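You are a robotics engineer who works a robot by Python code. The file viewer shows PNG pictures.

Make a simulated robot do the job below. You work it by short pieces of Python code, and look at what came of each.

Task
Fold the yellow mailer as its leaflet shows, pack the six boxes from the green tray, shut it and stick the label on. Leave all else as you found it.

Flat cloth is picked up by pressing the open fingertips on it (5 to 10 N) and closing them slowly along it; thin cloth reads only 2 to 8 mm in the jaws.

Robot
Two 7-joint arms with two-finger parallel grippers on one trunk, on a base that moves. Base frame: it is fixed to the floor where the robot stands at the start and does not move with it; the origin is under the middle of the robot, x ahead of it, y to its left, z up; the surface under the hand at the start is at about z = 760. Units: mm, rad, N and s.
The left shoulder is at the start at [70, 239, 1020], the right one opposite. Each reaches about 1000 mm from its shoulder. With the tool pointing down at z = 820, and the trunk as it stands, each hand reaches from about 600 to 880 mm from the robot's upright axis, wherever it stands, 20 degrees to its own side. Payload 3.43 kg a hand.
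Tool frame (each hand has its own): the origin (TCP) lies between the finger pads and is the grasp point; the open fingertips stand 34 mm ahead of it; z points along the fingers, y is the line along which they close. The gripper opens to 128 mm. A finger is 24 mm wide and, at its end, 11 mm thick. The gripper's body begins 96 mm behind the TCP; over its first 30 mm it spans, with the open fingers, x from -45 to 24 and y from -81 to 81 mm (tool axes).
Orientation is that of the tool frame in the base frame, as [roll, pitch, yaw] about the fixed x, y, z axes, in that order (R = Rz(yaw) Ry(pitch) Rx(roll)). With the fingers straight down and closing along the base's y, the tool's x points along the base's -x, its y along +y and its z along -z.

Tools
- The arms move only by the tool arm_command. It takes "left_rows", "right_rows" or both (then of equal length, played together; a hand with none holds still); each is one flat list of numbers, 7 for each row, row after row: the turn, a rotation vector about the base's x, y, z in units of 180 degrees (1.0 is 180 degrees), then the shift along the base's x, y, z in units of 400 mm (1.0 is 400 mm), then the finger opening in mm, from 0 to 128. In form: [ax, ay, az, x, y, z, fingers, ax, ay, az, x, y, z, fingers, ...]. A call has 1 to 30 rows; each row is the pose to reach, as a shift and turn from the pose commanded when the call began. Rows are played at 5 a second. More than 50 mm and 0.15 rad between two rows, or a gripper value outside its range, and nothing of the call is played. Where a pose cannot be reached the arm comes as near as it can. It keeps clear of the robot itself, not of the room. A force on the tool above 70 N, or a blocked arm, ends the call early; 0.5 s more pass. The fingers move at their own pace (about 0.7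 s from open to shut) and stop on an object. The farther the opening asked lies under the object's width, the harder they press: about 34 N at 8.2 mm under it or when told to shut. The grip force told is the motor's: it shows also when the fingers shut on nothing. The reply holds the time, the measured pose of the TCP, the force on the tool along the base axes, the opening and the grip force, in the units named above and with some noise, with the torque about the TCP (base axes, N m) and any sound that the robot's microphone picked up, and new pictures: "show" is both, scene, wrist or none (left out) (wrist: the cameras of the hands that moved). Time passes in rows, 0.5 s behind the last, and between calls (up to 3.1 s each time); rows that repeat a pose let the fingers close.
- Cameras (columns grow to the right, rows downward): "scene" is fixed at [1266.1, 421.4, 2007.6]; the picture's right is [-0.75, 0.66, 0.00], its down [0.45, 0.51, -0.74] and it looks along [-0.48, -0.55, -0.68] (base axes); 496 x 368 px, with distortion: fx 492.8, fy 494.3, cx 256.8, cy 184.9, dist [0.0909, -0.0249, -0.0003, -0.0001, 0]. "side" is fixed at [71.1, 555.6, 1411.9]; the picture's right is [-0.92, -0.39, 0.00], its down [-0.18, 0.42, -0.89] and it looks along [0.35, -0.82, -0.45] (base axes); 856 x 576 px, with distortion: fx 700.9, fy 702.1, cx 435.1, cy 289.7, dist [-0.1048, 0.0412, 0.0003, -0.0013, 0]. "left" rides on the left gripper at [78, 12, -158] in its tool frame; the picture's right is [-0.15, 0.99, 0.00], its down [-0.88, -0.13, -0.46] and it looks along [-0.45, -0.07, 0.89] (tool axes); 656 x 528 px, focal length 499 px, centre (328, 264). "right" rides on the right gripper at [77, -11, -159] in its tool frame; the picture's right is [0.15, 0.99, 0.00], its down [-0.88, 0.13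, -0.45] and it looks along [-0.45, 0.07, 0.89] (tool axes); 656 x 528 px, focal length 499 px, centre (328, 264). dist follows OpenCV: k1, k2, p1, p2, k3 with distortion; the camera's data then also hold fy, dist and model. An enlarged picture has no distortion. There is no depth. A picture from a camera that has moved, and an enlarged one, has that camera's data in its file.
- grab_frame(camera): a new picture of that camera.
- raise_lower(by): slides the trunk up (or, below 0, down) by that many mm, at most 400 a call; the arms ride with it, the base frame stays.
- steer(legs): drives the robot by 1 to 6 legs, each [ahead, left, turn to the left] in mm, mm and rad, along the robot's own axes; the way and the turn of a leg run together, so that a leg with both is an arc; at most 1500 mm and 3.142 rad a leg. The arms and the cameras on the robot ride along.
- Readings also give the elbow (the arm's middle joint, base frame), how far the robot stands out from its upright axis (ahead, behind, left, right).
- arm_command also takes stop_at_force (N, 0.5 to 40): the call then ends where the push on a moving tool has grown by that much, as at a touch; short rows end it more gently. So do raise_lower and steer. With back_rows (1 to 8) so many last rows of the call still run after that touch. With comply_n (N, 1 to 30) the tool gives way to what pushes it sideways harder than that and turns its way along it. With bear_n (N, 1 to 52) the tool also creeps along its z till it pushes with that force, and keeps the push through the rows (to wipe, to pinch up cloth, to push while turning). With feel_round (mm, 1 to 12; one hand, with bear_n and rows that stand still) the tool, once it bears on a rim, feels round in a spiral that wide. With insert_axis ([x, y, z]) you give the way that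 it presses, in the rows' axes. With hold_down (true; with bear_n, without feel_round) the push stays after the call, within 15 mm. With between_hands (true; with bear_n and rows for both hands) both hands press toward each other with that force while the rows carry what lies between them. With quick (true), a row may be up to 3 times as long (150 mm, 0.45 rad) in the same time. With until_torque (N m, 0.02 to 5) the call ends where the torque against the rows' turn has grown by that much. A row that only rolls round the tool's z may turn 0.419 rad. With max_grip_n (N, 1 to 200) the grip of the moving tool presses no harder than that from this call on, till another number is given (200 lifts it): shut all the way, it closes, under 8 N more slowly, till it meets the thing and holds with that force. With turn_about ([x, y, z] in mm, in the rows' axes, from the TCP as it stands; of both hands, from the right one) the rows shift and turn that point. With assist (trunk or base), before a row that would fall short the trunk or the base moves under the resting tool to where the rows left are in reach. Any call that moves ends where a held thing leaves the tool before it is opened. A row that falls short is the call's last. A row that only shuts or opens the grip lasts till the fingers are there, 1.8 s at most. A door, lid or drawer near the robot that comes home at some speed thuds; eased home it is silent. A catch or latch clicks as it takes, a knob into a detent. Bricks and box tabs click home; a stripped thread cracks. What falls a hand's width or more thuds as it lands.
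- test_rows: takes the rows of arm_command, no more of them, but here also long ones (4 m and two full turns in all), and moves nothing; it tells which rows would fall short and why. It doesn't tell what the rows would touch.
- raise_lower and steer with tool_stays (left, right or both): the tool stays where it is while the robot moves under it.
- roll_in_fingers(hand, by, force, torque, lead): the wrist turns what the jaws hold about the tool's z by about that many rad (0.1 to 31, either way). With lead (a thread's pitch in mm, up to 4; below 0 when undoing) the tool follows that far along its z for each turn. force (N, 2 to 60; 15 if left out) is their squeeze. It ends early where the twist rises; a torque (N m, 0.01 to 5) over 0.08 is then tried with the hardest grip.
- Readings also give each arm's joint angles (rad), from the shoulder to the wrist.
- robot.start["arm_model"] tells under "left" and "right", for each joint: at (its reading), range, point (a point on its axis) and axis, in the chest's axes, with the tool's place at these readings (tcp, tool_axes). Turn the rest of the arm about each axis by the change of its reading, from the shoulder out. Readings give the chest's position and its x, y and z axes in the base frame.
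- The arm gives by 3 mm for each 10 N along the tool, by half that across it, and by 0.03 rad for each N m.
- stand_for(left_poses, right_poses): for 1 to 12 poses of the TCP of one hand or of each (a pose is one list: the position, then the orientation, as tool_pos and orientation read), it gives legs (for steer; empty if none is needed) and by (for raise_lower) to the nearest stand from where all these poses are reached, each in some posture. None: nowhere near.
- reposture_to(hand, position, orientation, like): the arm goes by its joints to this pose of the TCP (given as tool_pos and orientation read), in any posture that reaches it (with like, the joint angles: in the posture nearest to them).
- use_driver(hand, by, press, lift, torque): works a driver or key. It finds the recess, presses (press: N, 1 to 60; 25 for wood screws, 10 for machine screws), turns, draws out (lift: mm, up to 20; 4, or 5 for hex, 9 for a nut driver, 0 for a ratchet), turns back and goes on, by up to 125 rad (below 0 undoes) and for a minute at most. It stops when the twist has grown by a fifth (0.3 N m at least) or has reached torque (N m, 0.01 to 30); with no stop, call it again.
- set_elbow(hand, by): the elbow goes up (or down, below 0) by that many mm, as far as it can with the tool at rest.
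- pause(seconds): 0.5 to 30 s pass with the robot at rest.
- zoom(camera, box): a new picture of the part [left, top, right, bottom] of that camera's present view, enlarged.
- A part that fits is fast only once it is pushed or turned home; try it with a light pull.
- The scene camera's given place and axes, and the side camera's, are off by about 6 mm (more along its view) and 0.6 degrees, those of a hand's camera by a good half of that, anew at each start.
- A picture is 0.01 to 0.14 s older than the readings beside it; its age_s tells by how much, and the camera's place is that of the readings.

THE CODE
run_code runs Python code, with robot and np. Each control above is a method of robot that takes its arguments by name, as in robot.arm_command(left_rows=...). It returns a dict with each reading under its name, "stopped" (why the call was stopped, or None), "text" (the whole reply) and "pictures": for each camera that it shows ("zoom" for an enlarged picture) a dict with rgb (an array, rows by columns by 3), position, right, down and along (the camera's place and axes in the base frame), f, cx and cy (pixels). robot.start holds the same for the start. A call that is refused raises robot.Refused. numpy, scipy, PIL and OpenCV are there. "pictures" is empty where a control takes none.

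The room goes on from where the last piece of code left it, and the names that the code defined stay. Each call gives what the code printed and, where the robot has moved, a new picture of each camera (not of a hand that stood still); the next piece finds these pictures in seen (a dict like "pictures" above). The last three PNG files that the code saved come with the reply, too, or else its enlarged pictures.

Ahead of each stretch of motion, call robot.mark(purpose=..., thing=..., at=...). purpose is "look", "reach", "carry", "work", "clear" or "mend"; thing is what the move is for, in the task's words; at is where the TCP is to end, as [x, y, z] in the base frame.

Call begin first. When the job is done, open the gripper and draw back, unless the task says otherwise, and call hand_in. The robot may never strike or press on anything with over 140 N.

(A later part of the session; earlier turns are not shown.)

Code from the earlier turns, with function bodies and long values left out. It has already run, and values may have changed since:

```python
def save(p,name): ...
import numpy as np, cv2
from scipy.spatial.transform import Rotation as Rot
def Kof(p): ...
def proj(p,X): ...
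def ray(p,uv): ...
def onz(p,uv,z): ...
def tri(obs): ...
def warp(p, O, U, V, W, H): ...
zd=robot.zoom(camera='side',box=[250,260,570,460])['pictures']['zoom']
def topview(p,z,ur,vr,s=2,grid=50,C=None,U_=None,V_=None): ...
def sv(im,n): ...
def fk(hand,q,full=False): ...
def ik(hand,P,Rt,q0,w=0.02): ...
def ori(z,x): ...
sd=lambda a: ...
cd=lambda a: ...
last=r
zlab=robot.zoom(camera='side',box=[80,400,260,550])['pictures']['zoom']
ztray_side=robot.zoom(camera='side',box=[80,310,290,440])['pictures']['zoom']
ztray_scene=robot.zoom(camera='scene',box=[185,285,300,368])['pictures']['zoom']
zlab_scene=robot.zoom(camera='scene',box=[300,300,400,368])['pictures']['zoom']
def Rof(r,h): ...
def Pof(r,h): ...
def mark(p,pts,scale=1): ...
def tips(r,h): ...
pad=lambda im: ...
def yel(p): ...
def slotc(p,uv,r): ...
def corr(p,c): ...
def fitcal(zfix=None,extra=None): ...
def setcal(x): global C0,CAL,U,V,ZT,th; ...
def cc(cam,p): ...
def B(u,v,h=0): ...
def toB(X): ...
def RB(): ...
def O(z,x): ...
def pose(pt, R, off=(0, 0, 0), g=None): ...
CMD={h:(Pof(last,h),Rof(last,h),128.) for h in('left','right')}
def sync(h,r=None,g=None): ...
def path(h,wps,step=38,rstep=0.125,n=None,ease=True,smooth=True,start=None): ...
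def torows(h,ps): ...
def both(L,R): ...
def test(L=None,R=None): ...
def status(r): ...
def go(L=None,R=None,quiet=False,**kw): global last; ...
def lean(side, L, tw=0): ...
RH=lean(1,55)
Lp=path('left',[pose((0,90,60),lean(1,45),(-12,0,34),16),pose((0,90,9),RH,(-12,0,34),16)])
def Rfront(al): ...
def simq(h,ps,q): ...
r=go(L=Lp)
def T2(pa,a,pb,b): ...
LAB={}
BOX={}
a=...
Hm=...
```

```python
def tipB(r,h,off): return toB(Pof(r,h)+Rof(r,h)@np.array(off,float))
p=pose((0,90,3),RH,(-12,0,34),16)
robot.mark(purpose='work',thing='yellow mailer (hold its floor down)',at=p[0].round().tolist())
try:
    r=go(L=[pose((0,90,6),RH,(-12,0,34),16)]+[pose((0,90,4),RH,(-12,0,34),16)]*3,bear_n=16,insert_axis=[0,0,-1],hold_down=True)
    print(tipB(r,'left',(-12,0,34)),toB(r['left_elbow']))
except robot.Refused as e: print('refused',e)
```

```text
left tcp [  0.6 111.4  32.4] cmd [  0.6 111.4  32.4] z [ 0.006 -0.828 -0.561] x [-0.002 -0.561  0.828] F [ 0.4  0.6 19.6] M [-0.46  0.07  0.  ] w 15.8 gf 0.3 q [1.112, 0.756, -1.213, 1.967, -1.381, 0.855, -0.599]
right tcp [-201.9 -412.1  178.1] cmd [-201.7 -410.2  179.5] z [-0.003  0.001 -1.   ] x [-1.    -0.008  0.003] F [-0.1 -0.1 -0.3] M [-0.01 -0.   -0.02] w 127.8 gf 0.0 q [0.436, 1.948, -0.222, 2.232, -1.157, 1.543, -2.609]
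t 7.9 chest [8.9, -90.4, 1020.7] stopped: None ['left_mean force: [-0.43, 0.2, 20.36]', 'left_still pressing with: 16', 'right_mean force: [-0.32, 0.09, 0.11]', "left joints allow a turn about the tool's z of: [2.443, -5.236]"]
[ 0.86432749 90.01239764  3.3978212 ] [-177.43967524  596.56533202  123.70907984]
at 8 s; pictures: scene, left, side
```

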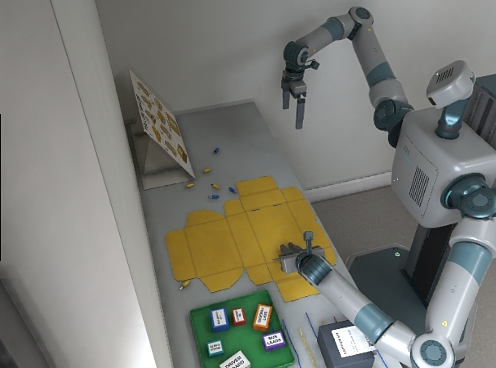

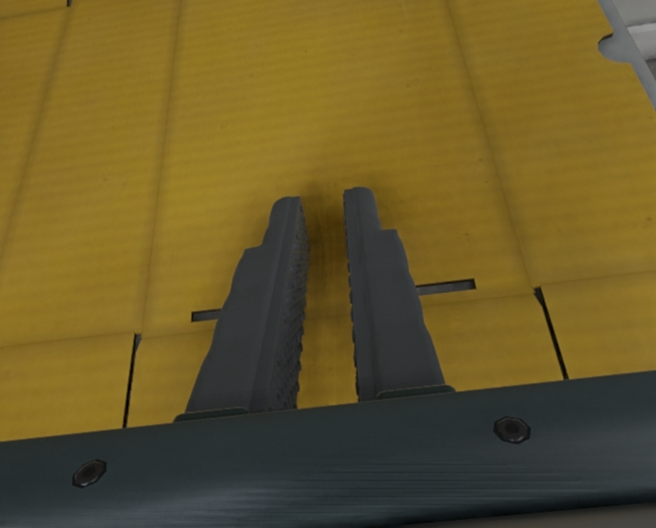

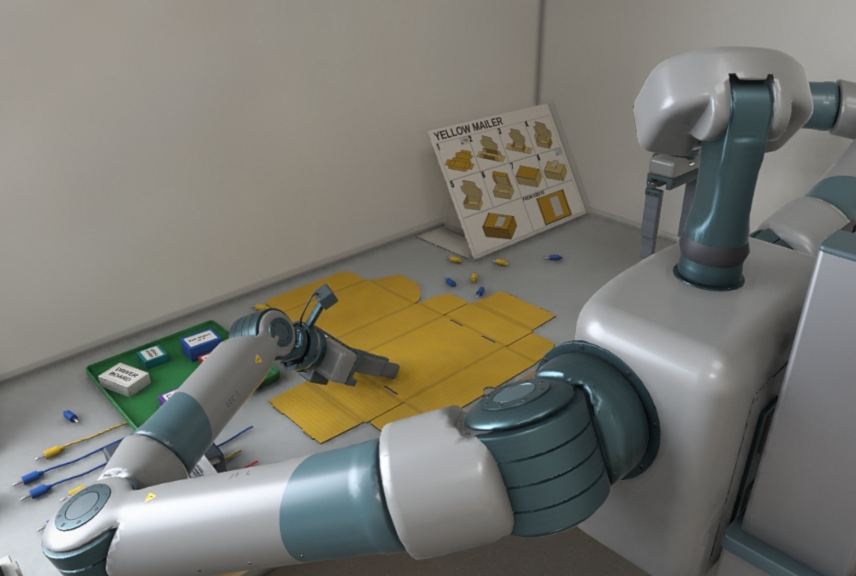

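```python
def ikB(h,P,R,q,w=0.02):
    ch=np.array(last['chest position']);A=np.array(last['chest axes']).T
    return ik(h,A.T@(P-ch),A.T@R,np.array(q,float),w)
def fkB(h,q):
    ch=np.array(last['chest position']);A=np.array(last['chest axes']).T
    P,R,pts=fk(h,q,True);return toB(ch+A@P),RB().T@A@R,np.array([toB(ch+A@p) for p in pts])
pt=pose((-153,30,55),Rfront(3),(0,-64,34),128)
for like in ([1.6,0.4,-1.6,2.1,-1.6,1.55,0],[1.3,0.4,-1.3,2.1,-1.6,1.55,0]):
    q1,e,er=ikB('right',pt[0],pt[1],like);print(q1.round(2),e,er)
    q0=np.array(last['right_joint angles'])
    for t in np.linspace(0,1,7):
        P,R,pts=fkB('right',q0+(q1-q0)*t);print(P.round(),R[:,2].round(2),pts[3].round())
```

```text
[ 1.8   0.44 -1.63  2.17 -1.43  1.49  0.15] 0.009004784521665652 1.8722414811116366e-05
[-205. -410.  181.] [ 0. -0. -1.] [-510. -557.  413.]
[-176. -371.  123.] [ 0.03  0.21 -0.98] [-476. -583.  312.]
[-136. -296.   87.] [ 0.    0.36 -0.93] [-401. -578.  235.]
[-102. -200.   75.] [-0.05  0.41 -0.91] [-303. -544.  201.]
[ -85. -103.   81.] [-0.09  0.36 -0.93] [-204. -484.  213.]
[-86. -22.  89.] [-0.07  0.21 -0.97] [-126. -402.  268.]
[-91.  30.  92.] [ 0.05  0.   -1.  ] [ -85. -307.  351.]
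[ 1.72  0.44 -1.54  2.17 -1.46  1.58  0.16] 0.00943877836056897 3.09827304722512e-05
[-205. -410.  181.] [ 0. -0. -1.] [-510. -557.  413.]
[-178. -373.  123.] [ 0.02  0.2  -0.98] [-476. -583.  312.]
[-139. -302.   85.] [-0.01  0.33 -0.94] [-402. -578.  235.]
[-105. -210.   72.] [-0.06  0.38 -0.92] [-306. -544.  195.]
[ -86. -114.   76.] [-0.09  0.34 -0.94] [-207. -484.  201.]
[-85. -30.  86.] [-0.07  0.2  -0.98] [-127. -403.  248.]
[-91.  30.  92.] [ 0.05  0.   -1.  ] [ -80. -307.  323.]
at 8 s; pictures: none, as the robot has not moved
```

```python
def repost(h,p,like):
    global last
    r=robot.reposture_to(hand=h,position=[float(v) for v in p[0]],orientation=[float(v) for v in Rot.from_matrix(p[1]).as_euler('xyz')],like=[float(v) for v in like]);last=r
    CMD[h]=(p[0],p[1],CMD[h][2]);status(r);return r
pt=pose((-153,35,65),Rfront(3),(0,-64,34),128)
robot.mark(purpose='reach',thing='front wall of the yellow mailer',at=pose((-153,40,1),Rfront(3),(0,-64,34))[0].round().tolist())
r=repost('right',pt,[1.65,0.43,-1.5,2.17,-1.46,1.6,0.16])
r=go(R=path('right',[pose((-153,40,7),Rfront(3),(0,-64,34),128)],step=25))
print(tipB(r,'right',(0,-64,34)),tipB(r,'right',(0,64,34)))
```

```text
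left tcp [ -1.3 112.6  32.5] cmd [  0.6 111.4  32.4] z [ 0.008 -0.827 -0.562] x [-0.    -0.562  0.827] F [ 1.8  0.1 16. ] M [-0.33  0.02 -0.01] w 15.8 gf 0.0 q [1.108, 0.756, -1.211, 1.972, -1.389, 0.855, -0.592]
right tcp [-91.5  35.6 101.2] cmd [-90.9  35.  102.3] z [ 0.056 -0.004 -0.998] x [-0.001  1.    -0.004] F [0.  0.2 0.3] M [-0.03 -0.    0.03] w 127.8 gf 0.0 q [1.688, 0.421, -1.471, 2.169, -1.454, 1.644, 0.19]
t 13.1 chest [11.4, -89.9, 1021.7] stopped: None ['left_still pressing with: 16']
left tcp [ -1.4 112.5  32.5] cmd [  0.6 111.4  32.4] z [ 0.008 -0.827 -0.562] x [-0.    -0.562  0.827] F [ 0.1 -0.6 17. ] M [-0.33  0.04  0.  ] w 15.8 gf 0.0 q [1.112, 0.757, -1.211, 1.974, -1.388, 0.859, -0.588]
right tcp [-89.5  38.7  44.4] cmd [-90.9  40.   44.3] z [ 0.051 -0.002 -0.999] x [-0.004  1.    -0.002] F [-0.2  0.1  0. ] M [ 0.01  0.02 -0.03] w 127.8 gf 0.1 q [1.611, 0.412, -1.552, 2.183, -1.574, 1.593, 0.204]
t 14.4 chest [12.4, -90.3, 1019.1] stopped: None ['left_still pressing with: 16', "right joints allow a turn about the tool's z of: [2.793, -3.142]"]
[-151.66156506   38.44161949    7.21610973] [-23.82623301  38.91812599  13.68919418]
at 14 s; pictures: scene, right, side
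```

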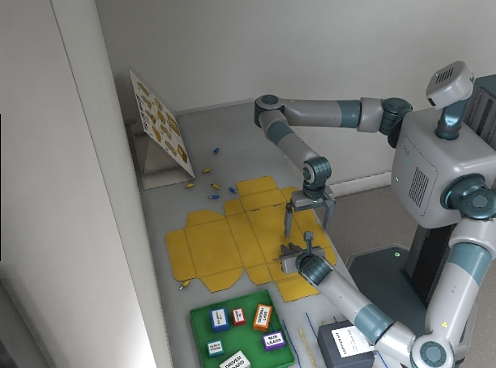

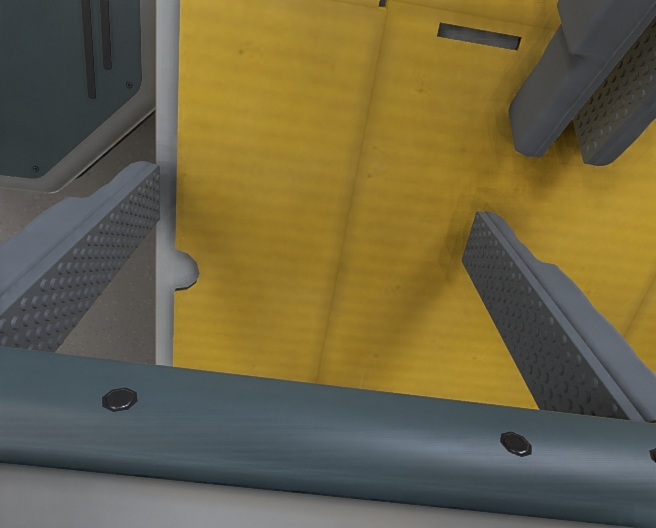

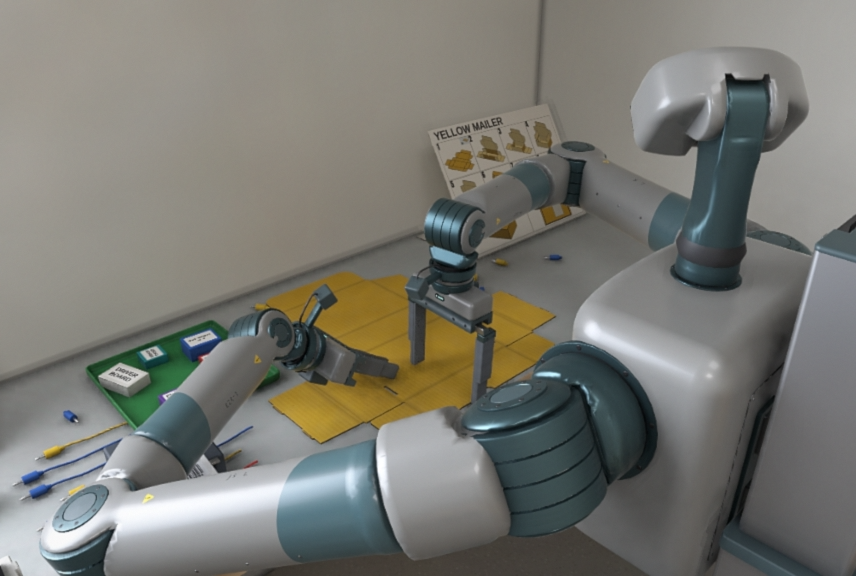

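```python
S3=dict(seen);R3=last
p=cc('right',seen['right'])
for uv,h in [((177.5,150),3),((176,230),3),((157.5,130),0),((156,300),0),((355,165),3),((333,290),3)]:
    print(uv,toB(onz(p,uv,ZT+h)).round(1))
print(proj(p,np.array([Pof(last,'right')+Rof(last,'right')@np.array([sx*12,-65.2,34]) for sx in(1,-1)])))
def arc_front(hu=-76,e=-148.7):
    W=[]
    r0=hu-e
    for t,dr,al in [(3,1.5,3),(8,2,5),(15,2.5,9),(23,3,13),(32,4,17),(42,7,20),(55,12,20),(70,17,18),(85,19,15),(100,19,12),(110,19,10)]:
        r=r0-dr
        W.append(pose((hu-r*cd(t),40,0.5+r*sd(t)),Rfront(al),(0,-64,34),128))
    return W
test(R=arc_front())
for o in simq('right',arc_front(),last['right_joint angles']): print(o)
```

```text
(177.5, 150) [-146.7   57.3    3. ]
(176, 230) [-146.8   21.9    3. ]
(157.5, 130) [-155.2   63.4    0. ]
(156, 300) [-156.1  -17.2    0. ]
(355, 165) [-74.7  61.    3. ]
(333, 290) [-74.2   0.2   3. ]
[[159.13775568 167.48486735]
 [159.40556112 222.54598162]]
every row is in reach
(array([ 1.63,  0.42, -1.58,  2.17, -1.57,  1.56,  0.18]), np.float64(0.0), array([ -70., -297.,  284.]), array([-97.,  40., 277.]))
(array([ 1.67,  0.42, -1.6 ,  2.19, -1.58,  1.54,  0.2 ]), np.float64(0.0), array([ -71., -296.,  299.]), array([-106.,   40.,  285.]))
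(array([ 1.72,  0.41, -1.62,  2.23, -1.61,  1.53,  0.26]), np.float64(0.0), array([ -72., -294.,  319.]), array([-123.,   40.,  295.]))
(array([ 1.77,  0.4 , -1.64,  2.27, -1.64,  1.52,  0.31]), np.float64(0.0), array([ -74., -290.,  338.]), array([-139.,   40.,  305.]))
(array([ 1.82,  0.4 , -1.66,  2.3 , -1.68,  1.52,  0.35]), np.float64(0.0), array([ -77., -287.,  358.]), array([-152.,   40.,  314.]))
(array([ 1.86,  0.39, -1.68,  2.31, -1.7 ,  1.51,  0.37]), np.float64(0.0), array([ -81., -285.,  372.]), array([-157.,   40.,  320.]))
(array([ 1.87,  0.4 , -1.69,  2.27, -1.69,  1.49,  0.32]), np.float64(0.0), array([ -84., -289.,  379.]), array([-143.,   40.,  326.]))
(array([ 1.88,  0.41, -1.7 ,  2.2 , -1.66,  1.47,  0.23]), np.float64(0.0), array([ -85., -293.,  379.]), array([-118.,   40.,  329.]))
(array([ 1.87,  0.42, -1.7 ,  2.12, -1.61,  1.45,  0.14]), np.float64(0.0), array([ -85., -295.,  375.]), array([-89.,  40., 331.]))
(array([ 1.85,  0.42, -1.71,  2.04, -1.56,  1.44,  0.05]), np.float64(0.0), array([ -84., -295.,  370.]), array([-60.,  40., 331.]))
(array([ 1.84,  0.41, -1.72,  1.98, -1.53,  1.43, -0.  ]), np.float64(0.0), array([ -82., -294.,  366.]), array([-42.,  40., 328.]))
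at 14 s; pictures: scene, side
```

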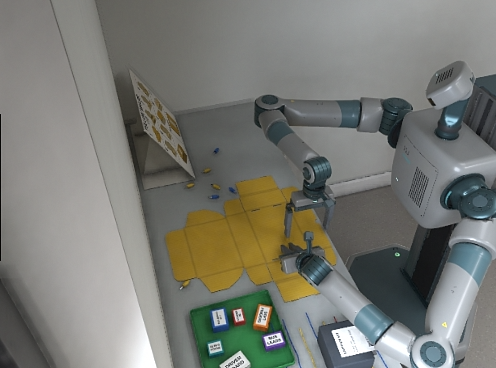

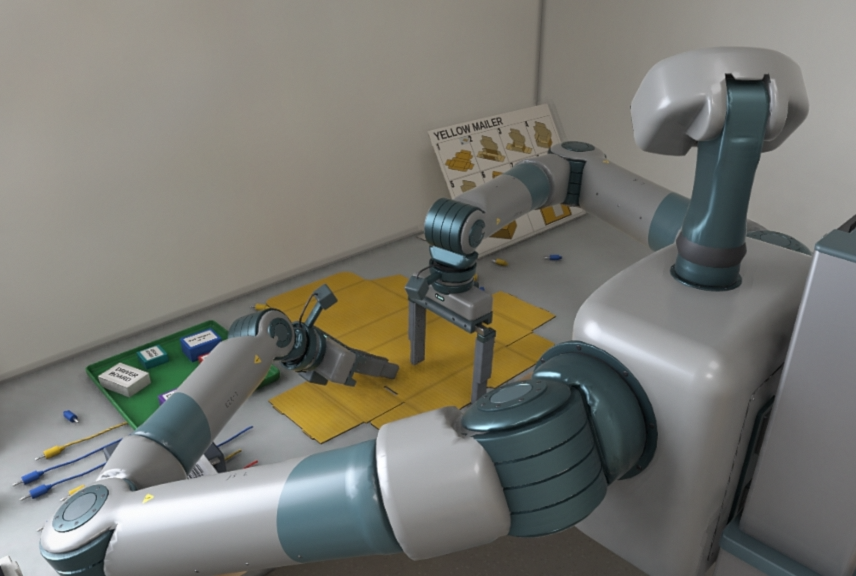

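```python
robot.mark(purpose='reach',thing='front wall of the yellow mailer',at=pose((-151,40,0),Rfront(3),(0,-64,34))[0].round().tolist())
rows=[pose((-151.5,40,h),Rfront(3),(0,-64,34),128) for h in (4.5,3,2,1.3,0.7,0.1,-0.5,-1.1,-1.7)]
r=go(R=rows,stop_at_force=2)
print(tipB(r,'right',(0,-64,34)),tipB(r,'right',(0,64,34)))
print(r['text'][-400:])
```

```text
left tcp [ -1.4 112.6  32.5] cmd [  0.6 111.4  32.4] z [ 0.008 -0.827 -0.562] x [-0.    -0.562  0.827] F [ 0.4  0.3 16.2] M [-0.37 -0.01  0.01] w 15.8 gf 0.0 q [1.112, 0.756, -1.211, 1.974, -1.388, 0.859, -0.588]
right tcp [-89.1  40.6  37.3] cmd [-89.1  40.6  37.3] z [ 0.052 -0.002 -0.999] x [ 0.     1.    -0.002] F [-0.2  0.4  1. ] M [ 0.04  0.09 -0.05] w 127.8 gf 0.1 q [1.599, 0.414, -1.559, 2.178, -1.588, 1.587, 0.199]
t 16.6 chest [12.3, -90.2, 1019.1] stopped: stopped in row 9 (right hand): the force on the tool changed by as much as was asked; the commanded pose now lies on the row's line, as far along as the tool got ['left_still pressing with: 16', "right joints allow a turn about the tool's z of: [2.793, -3.142]", "stopped in row 9 (right hand): the force on the tool changed by as much as was asked; the commanded pose now lies on the row's line, as far along as the tool got"]
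[-1.51214891e+02  4.05046000e+01  5.39297668e-02] [-23.38521231  40.47002081   6.65484692]
own, up): [-500.0, 440.0]
robot x, y, heading: [8.3, -91.7, -0.405]
stands out: [611.0, 299.0, 591.0, 443.0]
chest position: [12.3, -90.2, 1019.1]
chest axes: [[0.9194, -0.3933, -0.0027], [0.3933, 0.9194, -0.0007], [0.0028, -0.0005, 1.0]]
stopped in row 9 (right hand): the force on the tool changed by as much as was asked; the commanded pose now lies on the row's line, as far along as the tool got
at 17 s; pictures: scene, right, side
```

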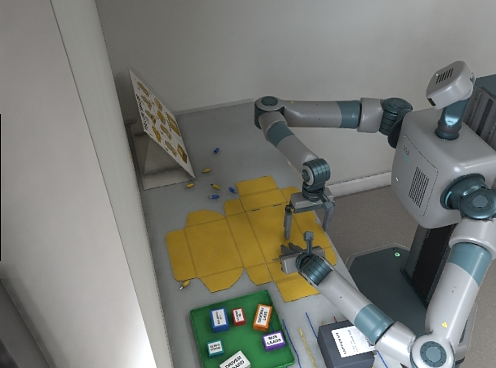

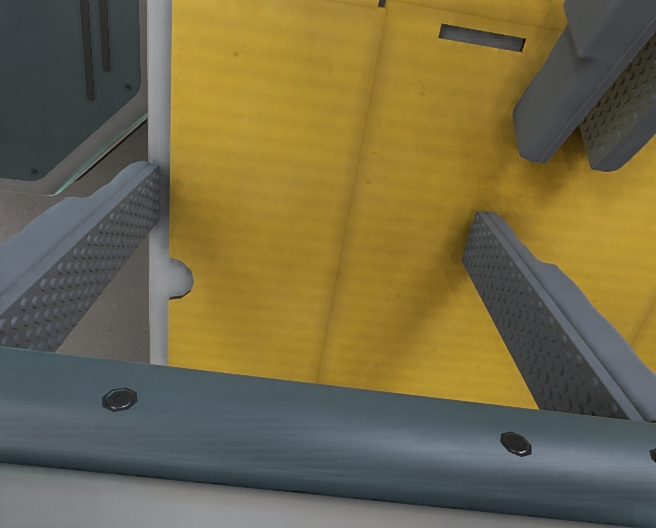

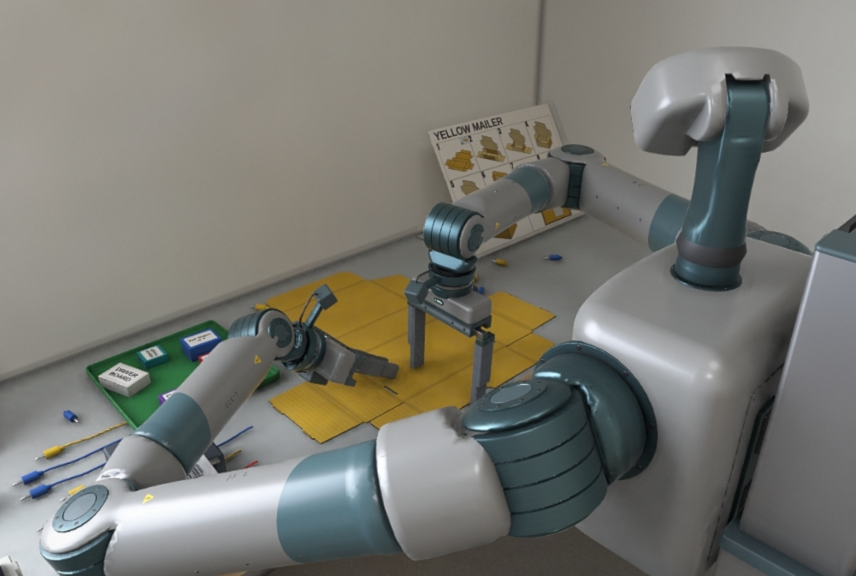

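```python
def shift(h,d,g=None,base=None):
    P,R,g0=base or CMD[h];return (P+RB()@np.array(d,float),R,g0 if g is None else g)
robot.mark(purpose='work',thing='front wall of the yellow mailer',at=shift('right',(6,0,0))[0].round().tolist())
rows=[shift('right',(d,0,0.1)) for d in (1.5,2.8,3.6,4.3,5,5.6,6.2,6.8,7.4,8,8.6)]
r=go(R=rows,stop_at_force=5)
print(tipB(r,'right',(0,-64,34)),tipB(r,'right',(0,64,34)))
```

```text
left tcp [ -1.6 112.4  32.5] cmd [  0.6 111.4  32.4] z [ 0.008 -0.827 -0.563] x [-0.    -0.563  0.827] F [ 0.4  1.1 14.5] M [-0.34  0.04  0.01] w 15.8 gf 0.1 q [1.112, 0.756, -1.211, 1.974, -1.388, 0.859, -0.588]
right tcp [-85.3  40.4  38.7] cmd [-85.3  40.4  38.7] z [ 0.052 -0.003 -0.999] x [-0.002  1.    -0.003] F [-2.6 -0.6 -0.7] M [-0.04  0.04  0.02] w 127.8 gf 0.0 q [1.599, 0.412, -1.559, 2.166, -1.588, 1.59, 0.185]
t 18.8 chest [12.1, -90.3, 1019.1] stopped: stopped in row 9 (right hand): the force on the tool changed by as much as was asked; the commanded pose now lies on the row's line, as far along as the tool got ['left_still pressing with: 16', "right joints allow a turn about the tool's z of: [2.793, -3.142]", "stopped in row 9 (right hand): the force on the tool changed by as much as was asked; the commanded pose now lies on the row's line, as far along as the tool got"]
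[-147.45857056   40.23248758    1.4540229 ] [-19.62908933  40.46016857   8.05492356]
at 19 s; pictures: scene, right, side
```

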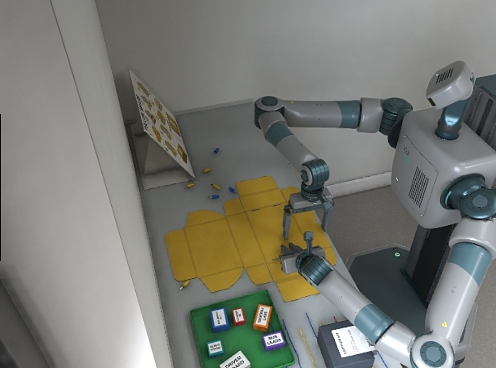

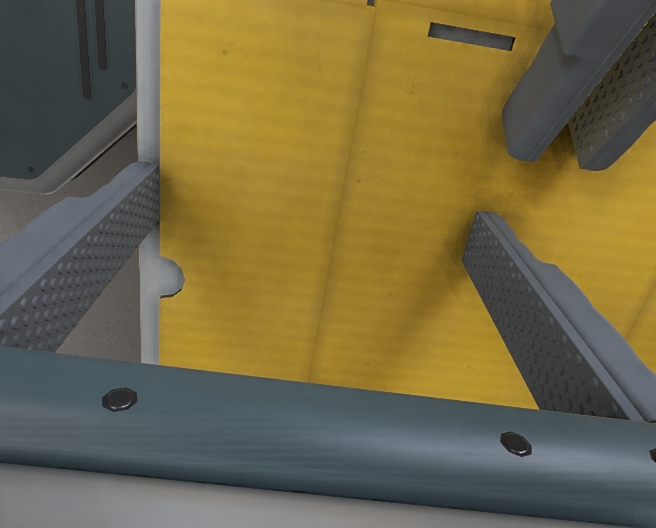

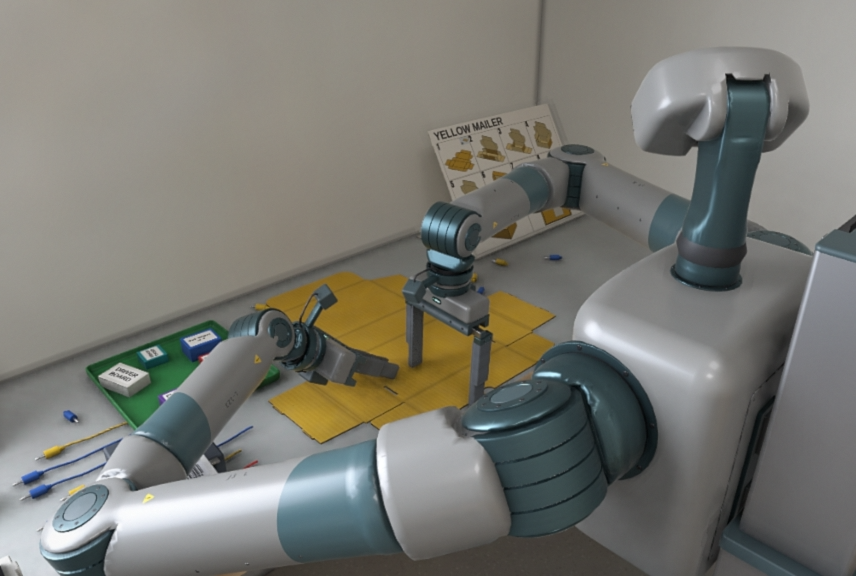

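```python
hu=-74.9;r0=72.5
def fw(t,dr,al,v=40.3): 
    r=r0-dr;return pose((hu-r*cd(t),v,0.0+r*sd(t)),Rfront(al),(0,-64,34),128)
rows=[fw(0,-0.6,3),fw(0,1.0,3),fw(2.5,1.3,3),fw(7,1.5,4.5),fw(13,1.8,8),fw(20,2.2,12),fw(27,2.7,15),fw(33,3.2,17)]
robot.mark(purpose='work',thing='front wall of the yellow mailer',at=fw(110,18,10)[0].round().tolist())
r=go(R=rows)
print(tipB(r,'right',(0,-64,34)))
```

```text
left tcp [ -1.4 112.5  32.5] cmd [  0.6 111.4  32.4] z [ 0.008 -0.827 -0.562] x [-0.    -0.562  0.827] F [ 0.2  0.5 15.8] M [-0.41  0.03  0.03] w 15.8 gf 0.1 q [1.112, 0.756, -1.211, 1.974, -1.388, 0.859, -0.588]
right tcp [-81.7  38.9  89. ] cmd [-81.8  40.3  89. ] z [ 0.291  0.003 -0.957] x [-0.003  1.     0.002] F [ 0.3 -0.3 -0.1] M [-0.02  0.04  0.02] w 127.8 gf 0.0 q [1.703, 0.393, -1.532, 2.304, -1.703, 1.653, 0.335]
t 20.9 chest [12.3, -90.2, 1019.1] stopped: None ['left_still pressing with: 16', "right joints allow a turn about the tool's z of: [2.618, -3.316]"]
[-132.98446089   38.83103131   37.84013504]
at 21 s; pictures: scene, right, side
```

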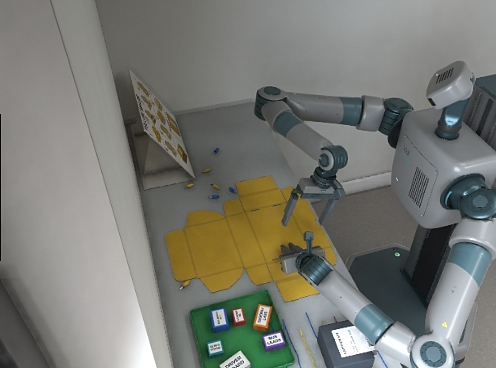

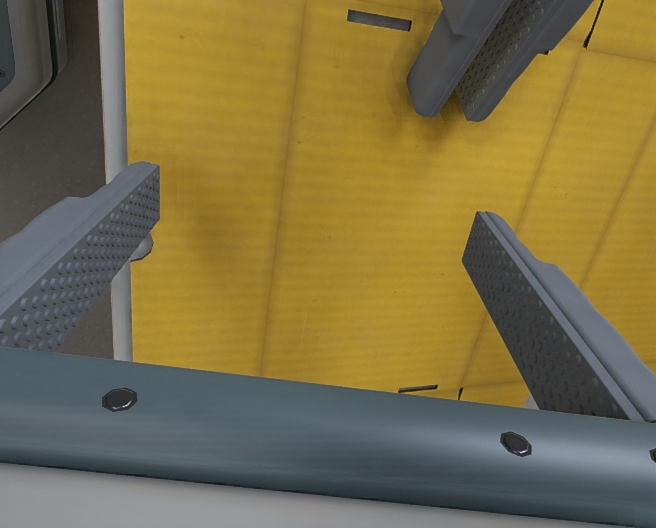

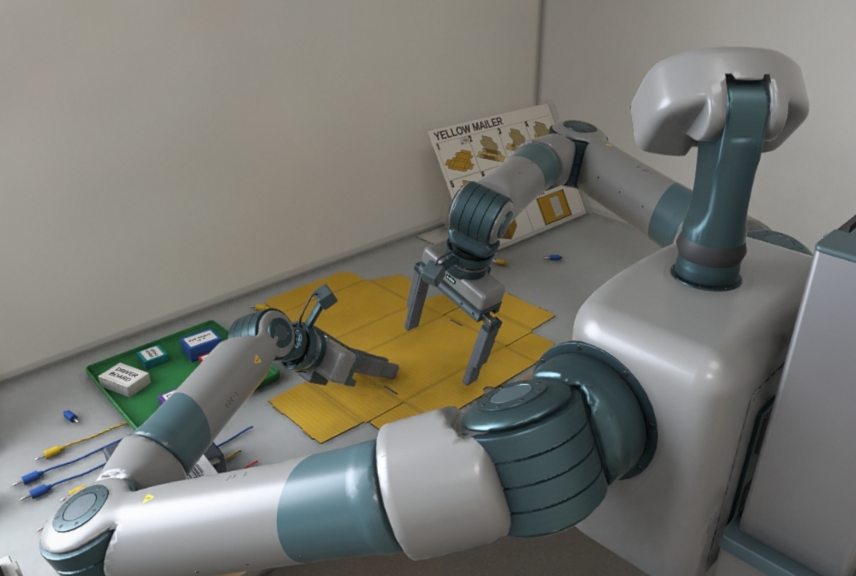

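```python
zd2=robot.zoom(camera='side',box=[250,260,570,460])['pictures']['zoom']
a=zd['rgb'].astype(int);b=zd2['rgb'].astype(int)
d=np.clip(128+(b-a)*2,0,255).astype(np.uint8)
sv(d,'a.png')
zz=robot.zoom(camera='side',box=[440,310,570,400])['pictures']['zoom'];save(zz,'b.png')
zz=robot.zoom(camera='right',box=[80,130,200,280])['pictures']['zoom'];save(zz,'c.png')
p=cc('right',seen['right'])
for uv,h in [((126,50),3),((132,330),3),((101,50),0),((113,330),0),((300,30),3),((262,370),3)]:
    print(uv,toB(onz(p,uv,ZT+h)).round(1))
```

```text
(126, 50) [-146.4   89.6    3. ]
(132, 330) [-147.5  -50.3    3. ]
(101, 50) [-156.   88.    0.]
(113, 330) [-157.1  -51.9    0. ]
(300, 30) [-74.6 106.8   3. ]
(262, 370) [-73.9 -84.8   3. ]
at 21 s; pictures: a.png, b.png, c.png
```

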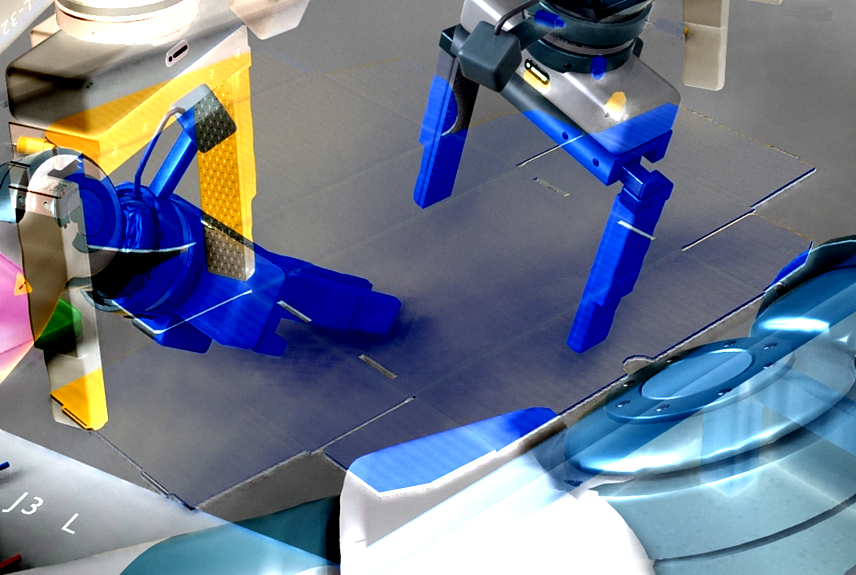

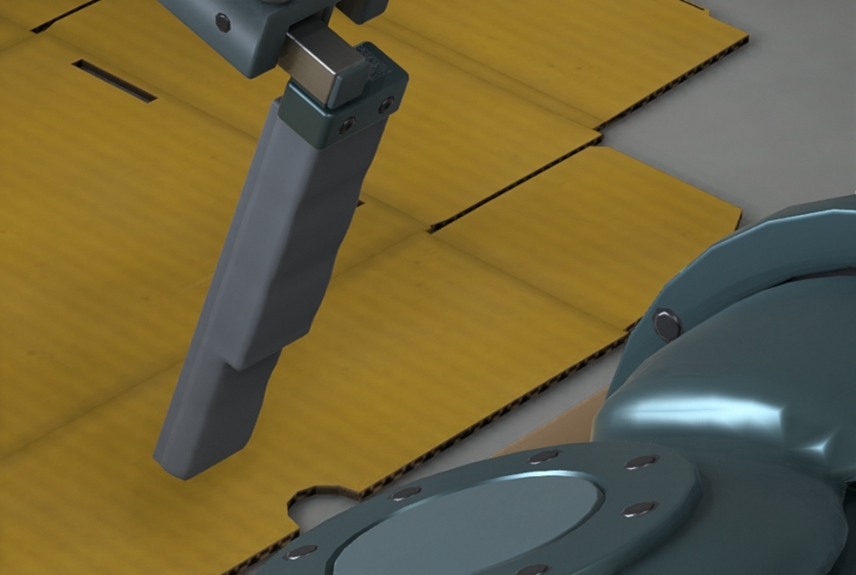

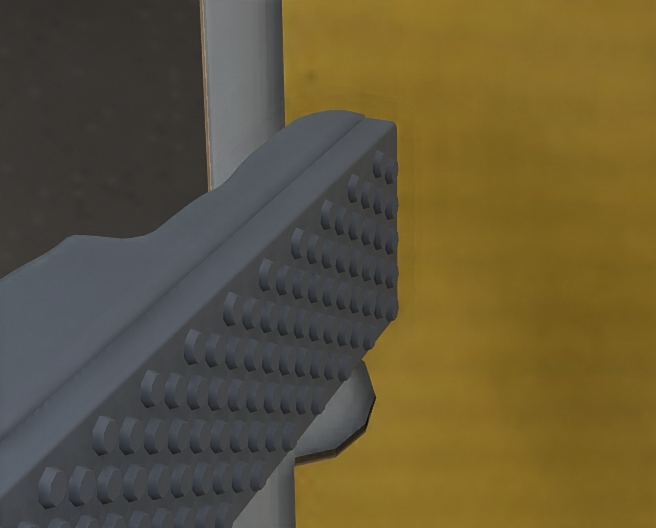

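```python
robot.mark(purpose='mend',thing='front wall of the yellow mailer',at=pose((-151,40,0),Rfront(3),(0,-64,34))[0].round().tolist())
rows=path('right',[pose((-151,40,14),Rfront(5),(0,-64,34),128),pose((-151.5,40,4),Rfront(3),(0,-64,34),128)],step=18,rstep=0.08)
rows+=[pose((-151.5,40,h),Rfront(3),(0,-64,34),128) for h in (1.5,0,-0.9)]
r=go(R=rows)
print(tipB(r,'right',(0,-64,34)))
```

```text
left tcp [ -1.5 112.6  32.5] cmd [  0.6 111.4  32.4] z [ 0.008 -0.827 -0.562] x [-0.    -0.562  0.827] F [ 0.1 -0.3 16.7] M [-0.36  0.04  0.02] w 15.8 gf 0.0 q [1.112, 0.757, -1.211, 1.974, -1.388, 0.859, -0.588]
right tcp [-89.5  39.4  38.5] cmd [-89.4  40.   36.4] z [ 0.051 -0.001 -0.999] x [-0.001  1.    -0.001] F [ 1.3 -0.3  4.2] M [-0.04  0.28  0.  ] w 127.7 gf 0.0 q [1.588, 0.414, -1.546, 2.18, -1.592, 1.597, 0.201]
t 22.6 chest [12.2, -90.2, 1019.2] stopped: None ['left_still pressing with: 16', "right joints allow a turn about the tool's z of: [2.793, -3.142]"]
[-151.71821587   39.29537835    1.31605394]
at 23 s; pictures: scene, right, side
```

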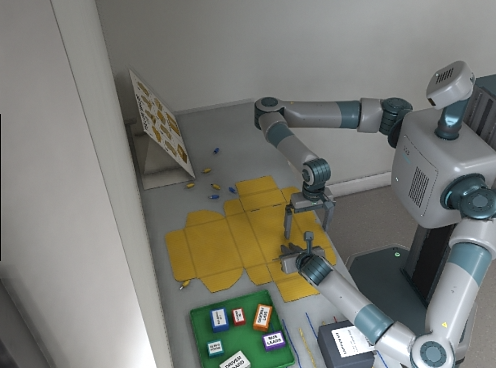

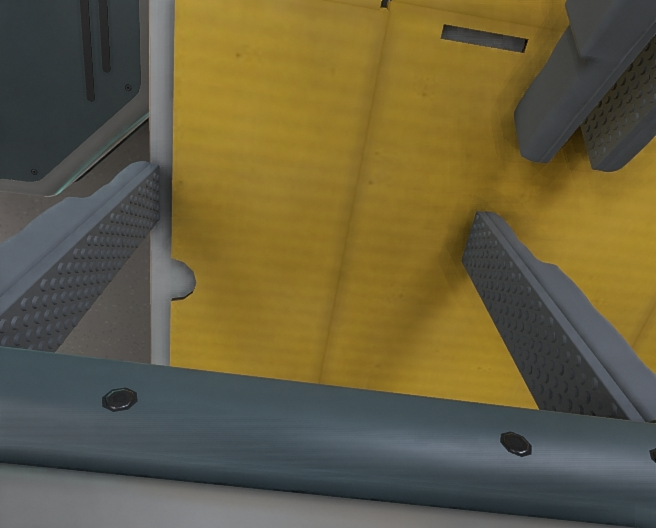

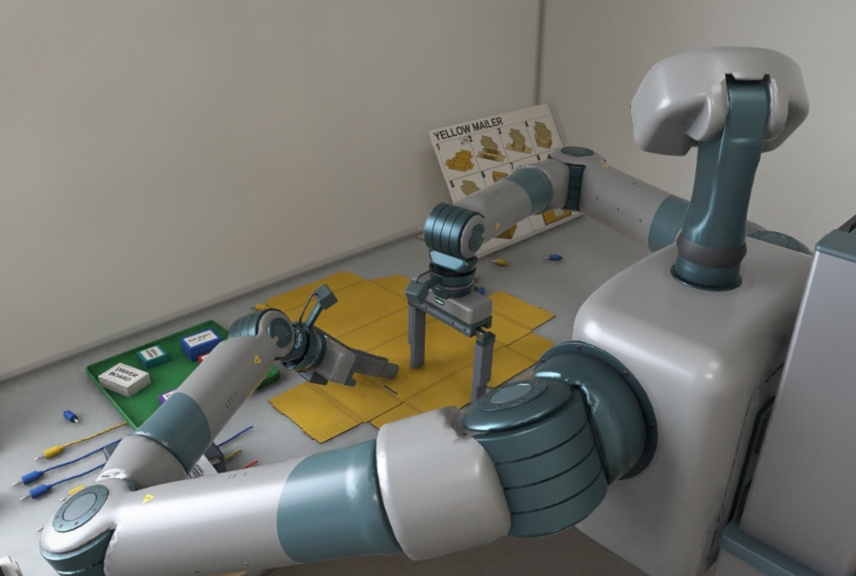

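```python
robot.mark(purpose='work',thing='front wall of the yellow mailer',at=CMD['right'][0].round().tolist())
r=go(R=[shift('right',(0,0,0.5),g=100)]*3,max_grip_n=5)
print(tipB(r,'right',(0,-r['right_grip_width']/2,34)))
```

```text
left tcp [ -1.7 112.6  32.6] cmd [  0.6 111.4  32.4] z [ 0.008 -0.827 -0.563] x [-0.    -0.563  0.827] F [ 0.7  1.3 15.8] M [-0.32  0.01 -0.02] w 15.8 gf 0.1 q [1.112, 0.756, -1.211, 1.972, -1.388, 0.859, -0.588]
right tcp [-92.6  38.8  37.4] cmd [-89.4  40.   36.9] z [ 0.036  0.002 -0.999] x [-0.003  1.     0.002] F [-7.6  2.2  3.9] M [-0.05  0.44 -0.11] w 109.7 gf 4.2 q [1.588, 0.419, -1.552, 2.18, -1.58, 1.587, 0.197]
t 28.1 chest [10.6, -88.8, 1019.8] stopped: None ['left_mean force: [-0.42, 0.46, 15.73]', 'left_still pressing with: 16', 'right_mean force: [-6.67, 4.32, 2.64]', "right joints allow a turn about the tool's z of: [2.793, -3.142]"]
[-146.24677785   38.70757889    1.47884078]
at 28 s; pictures: scene, right, side
```

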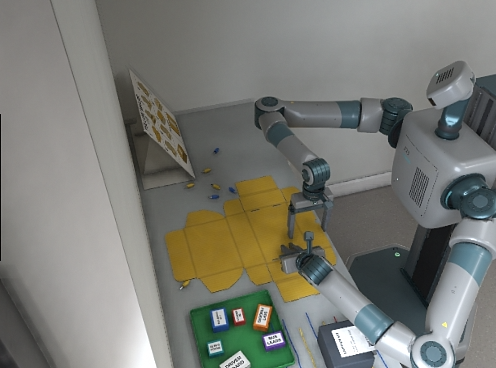

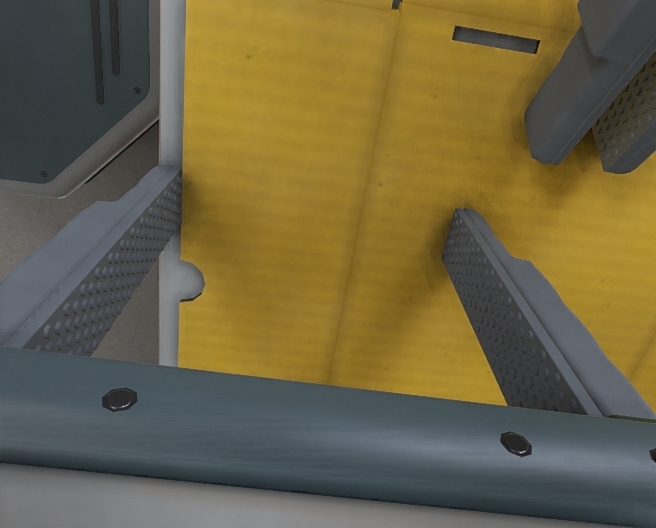

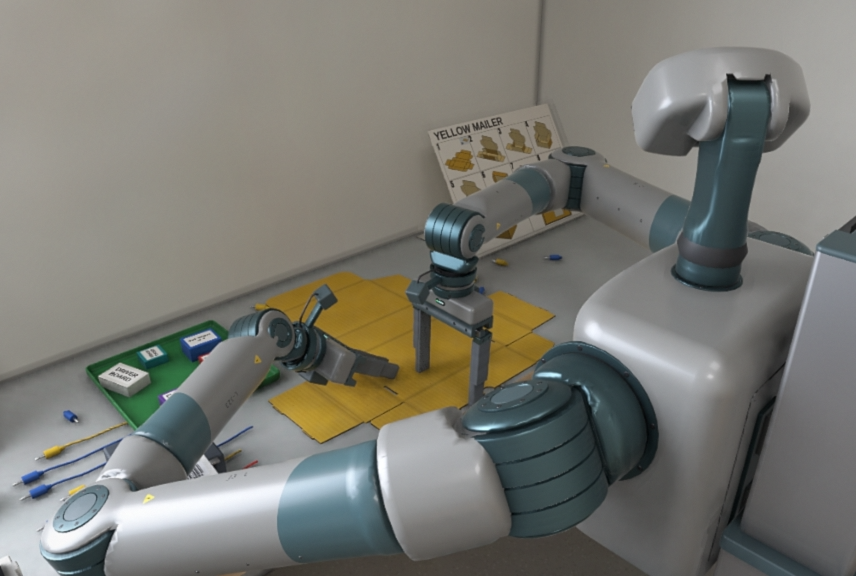

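```python
base0=CMD['right']
def lf(t,extra=0,g=100): return shift('right',(72.5*(1-cd(t))+extra,0,1.0+72.5*sd(t)),g=g,base=base0)
robot.mark(purpose='work',thing='front wall of the yellow mailer',at=lf(55)[0].round().tolist())
r=go(R=[lf(1.5),lf(5),lf(10),lf(15),lf(20)])
print(tipB(r,'right',(0,-r['right_grip_width']/2,34)))
```

```text
left tcp [ -1.3 112.6  32.5] cmd [  0.6 111.4  32.4] z [ 0.008 -0.827 -0.562] x [-0.    -0.562  0.827] F [ 0.7 -0.  15.7] M [-0.36  0.03 -0.02] w 15.8 gf 0.1 q [1.112, 0.757, -1.211, 1.974, -1.388, 0.859, -0.588]
right tcp [-85.7  38.2  62.4] cmd [-85.   40.   62.7] z [ 0.056  0.002 -0.998] x [-0.002  1.     0.002] F [-0.4 -0.2 -1. ] M [0.01 0.02 0.02] w 102.0 gf 0.2 q [1.63, 0.417, -1.52, 2.169, -1.543, 1.611, 0.188]
t 30.8 chest [11.7, -90.0, 1019.4] stopped: None ['left_still pressing with: 16', "right joints allow a turn about the tool's z of: [2.793, -3.142]"]
[-134.76339893   38.17826127   25.62791394]
at 31 s; pictures: scene, right, side
```

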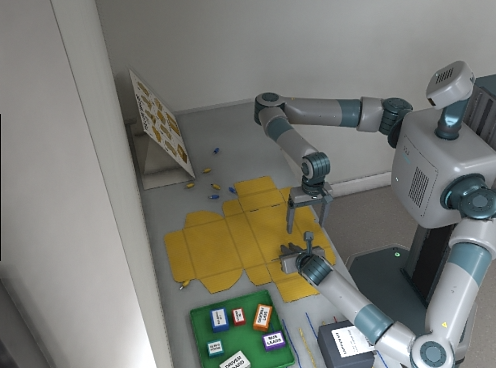

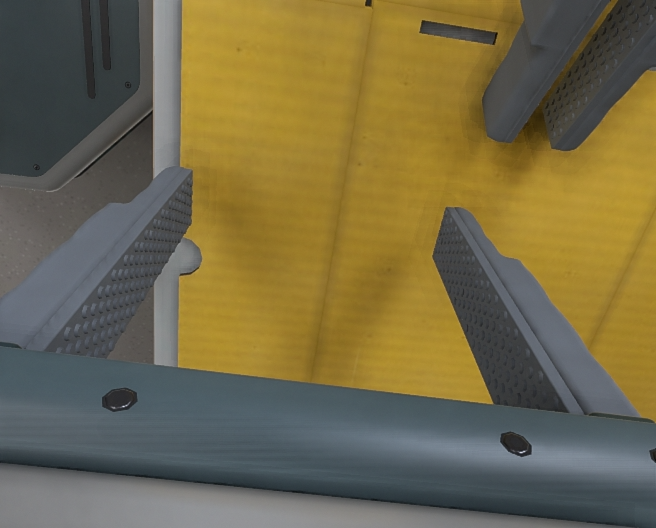

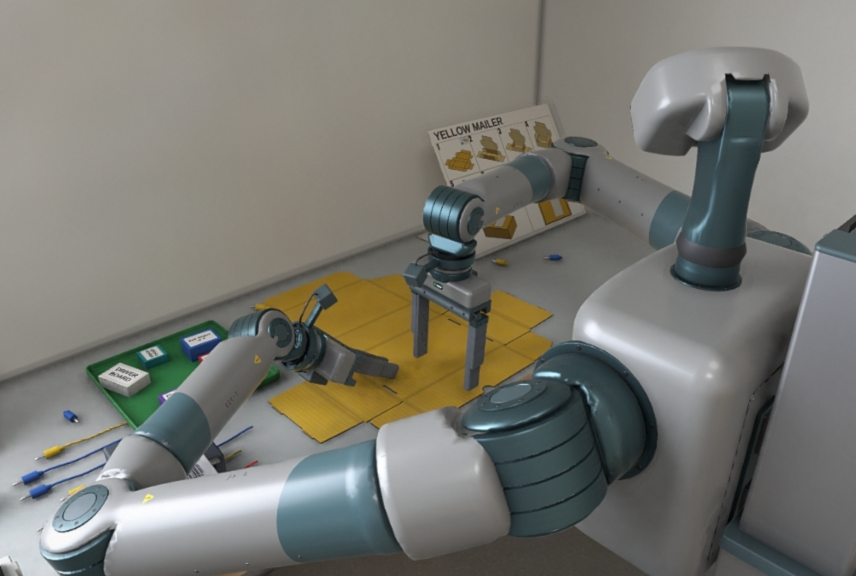

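```python
def Zm(cam,box): return cc(cam,robot.zoom(camera=cam,box=[int(b) for b in box])['pictures']['zoom'])
zs2=Zm('scene',[150,160,350,310]);zd2=Zm('side',[250,260,570,460])
sv(topview(zs2,ZT+3,(-170,380),(-300,300),s=2),'a.png')
sv(topview(zd2,ZT+3,(-170,380),(-300,300),s=2),'b.png')
```

```text
at 31 s; pictures: a.png, b.png
```

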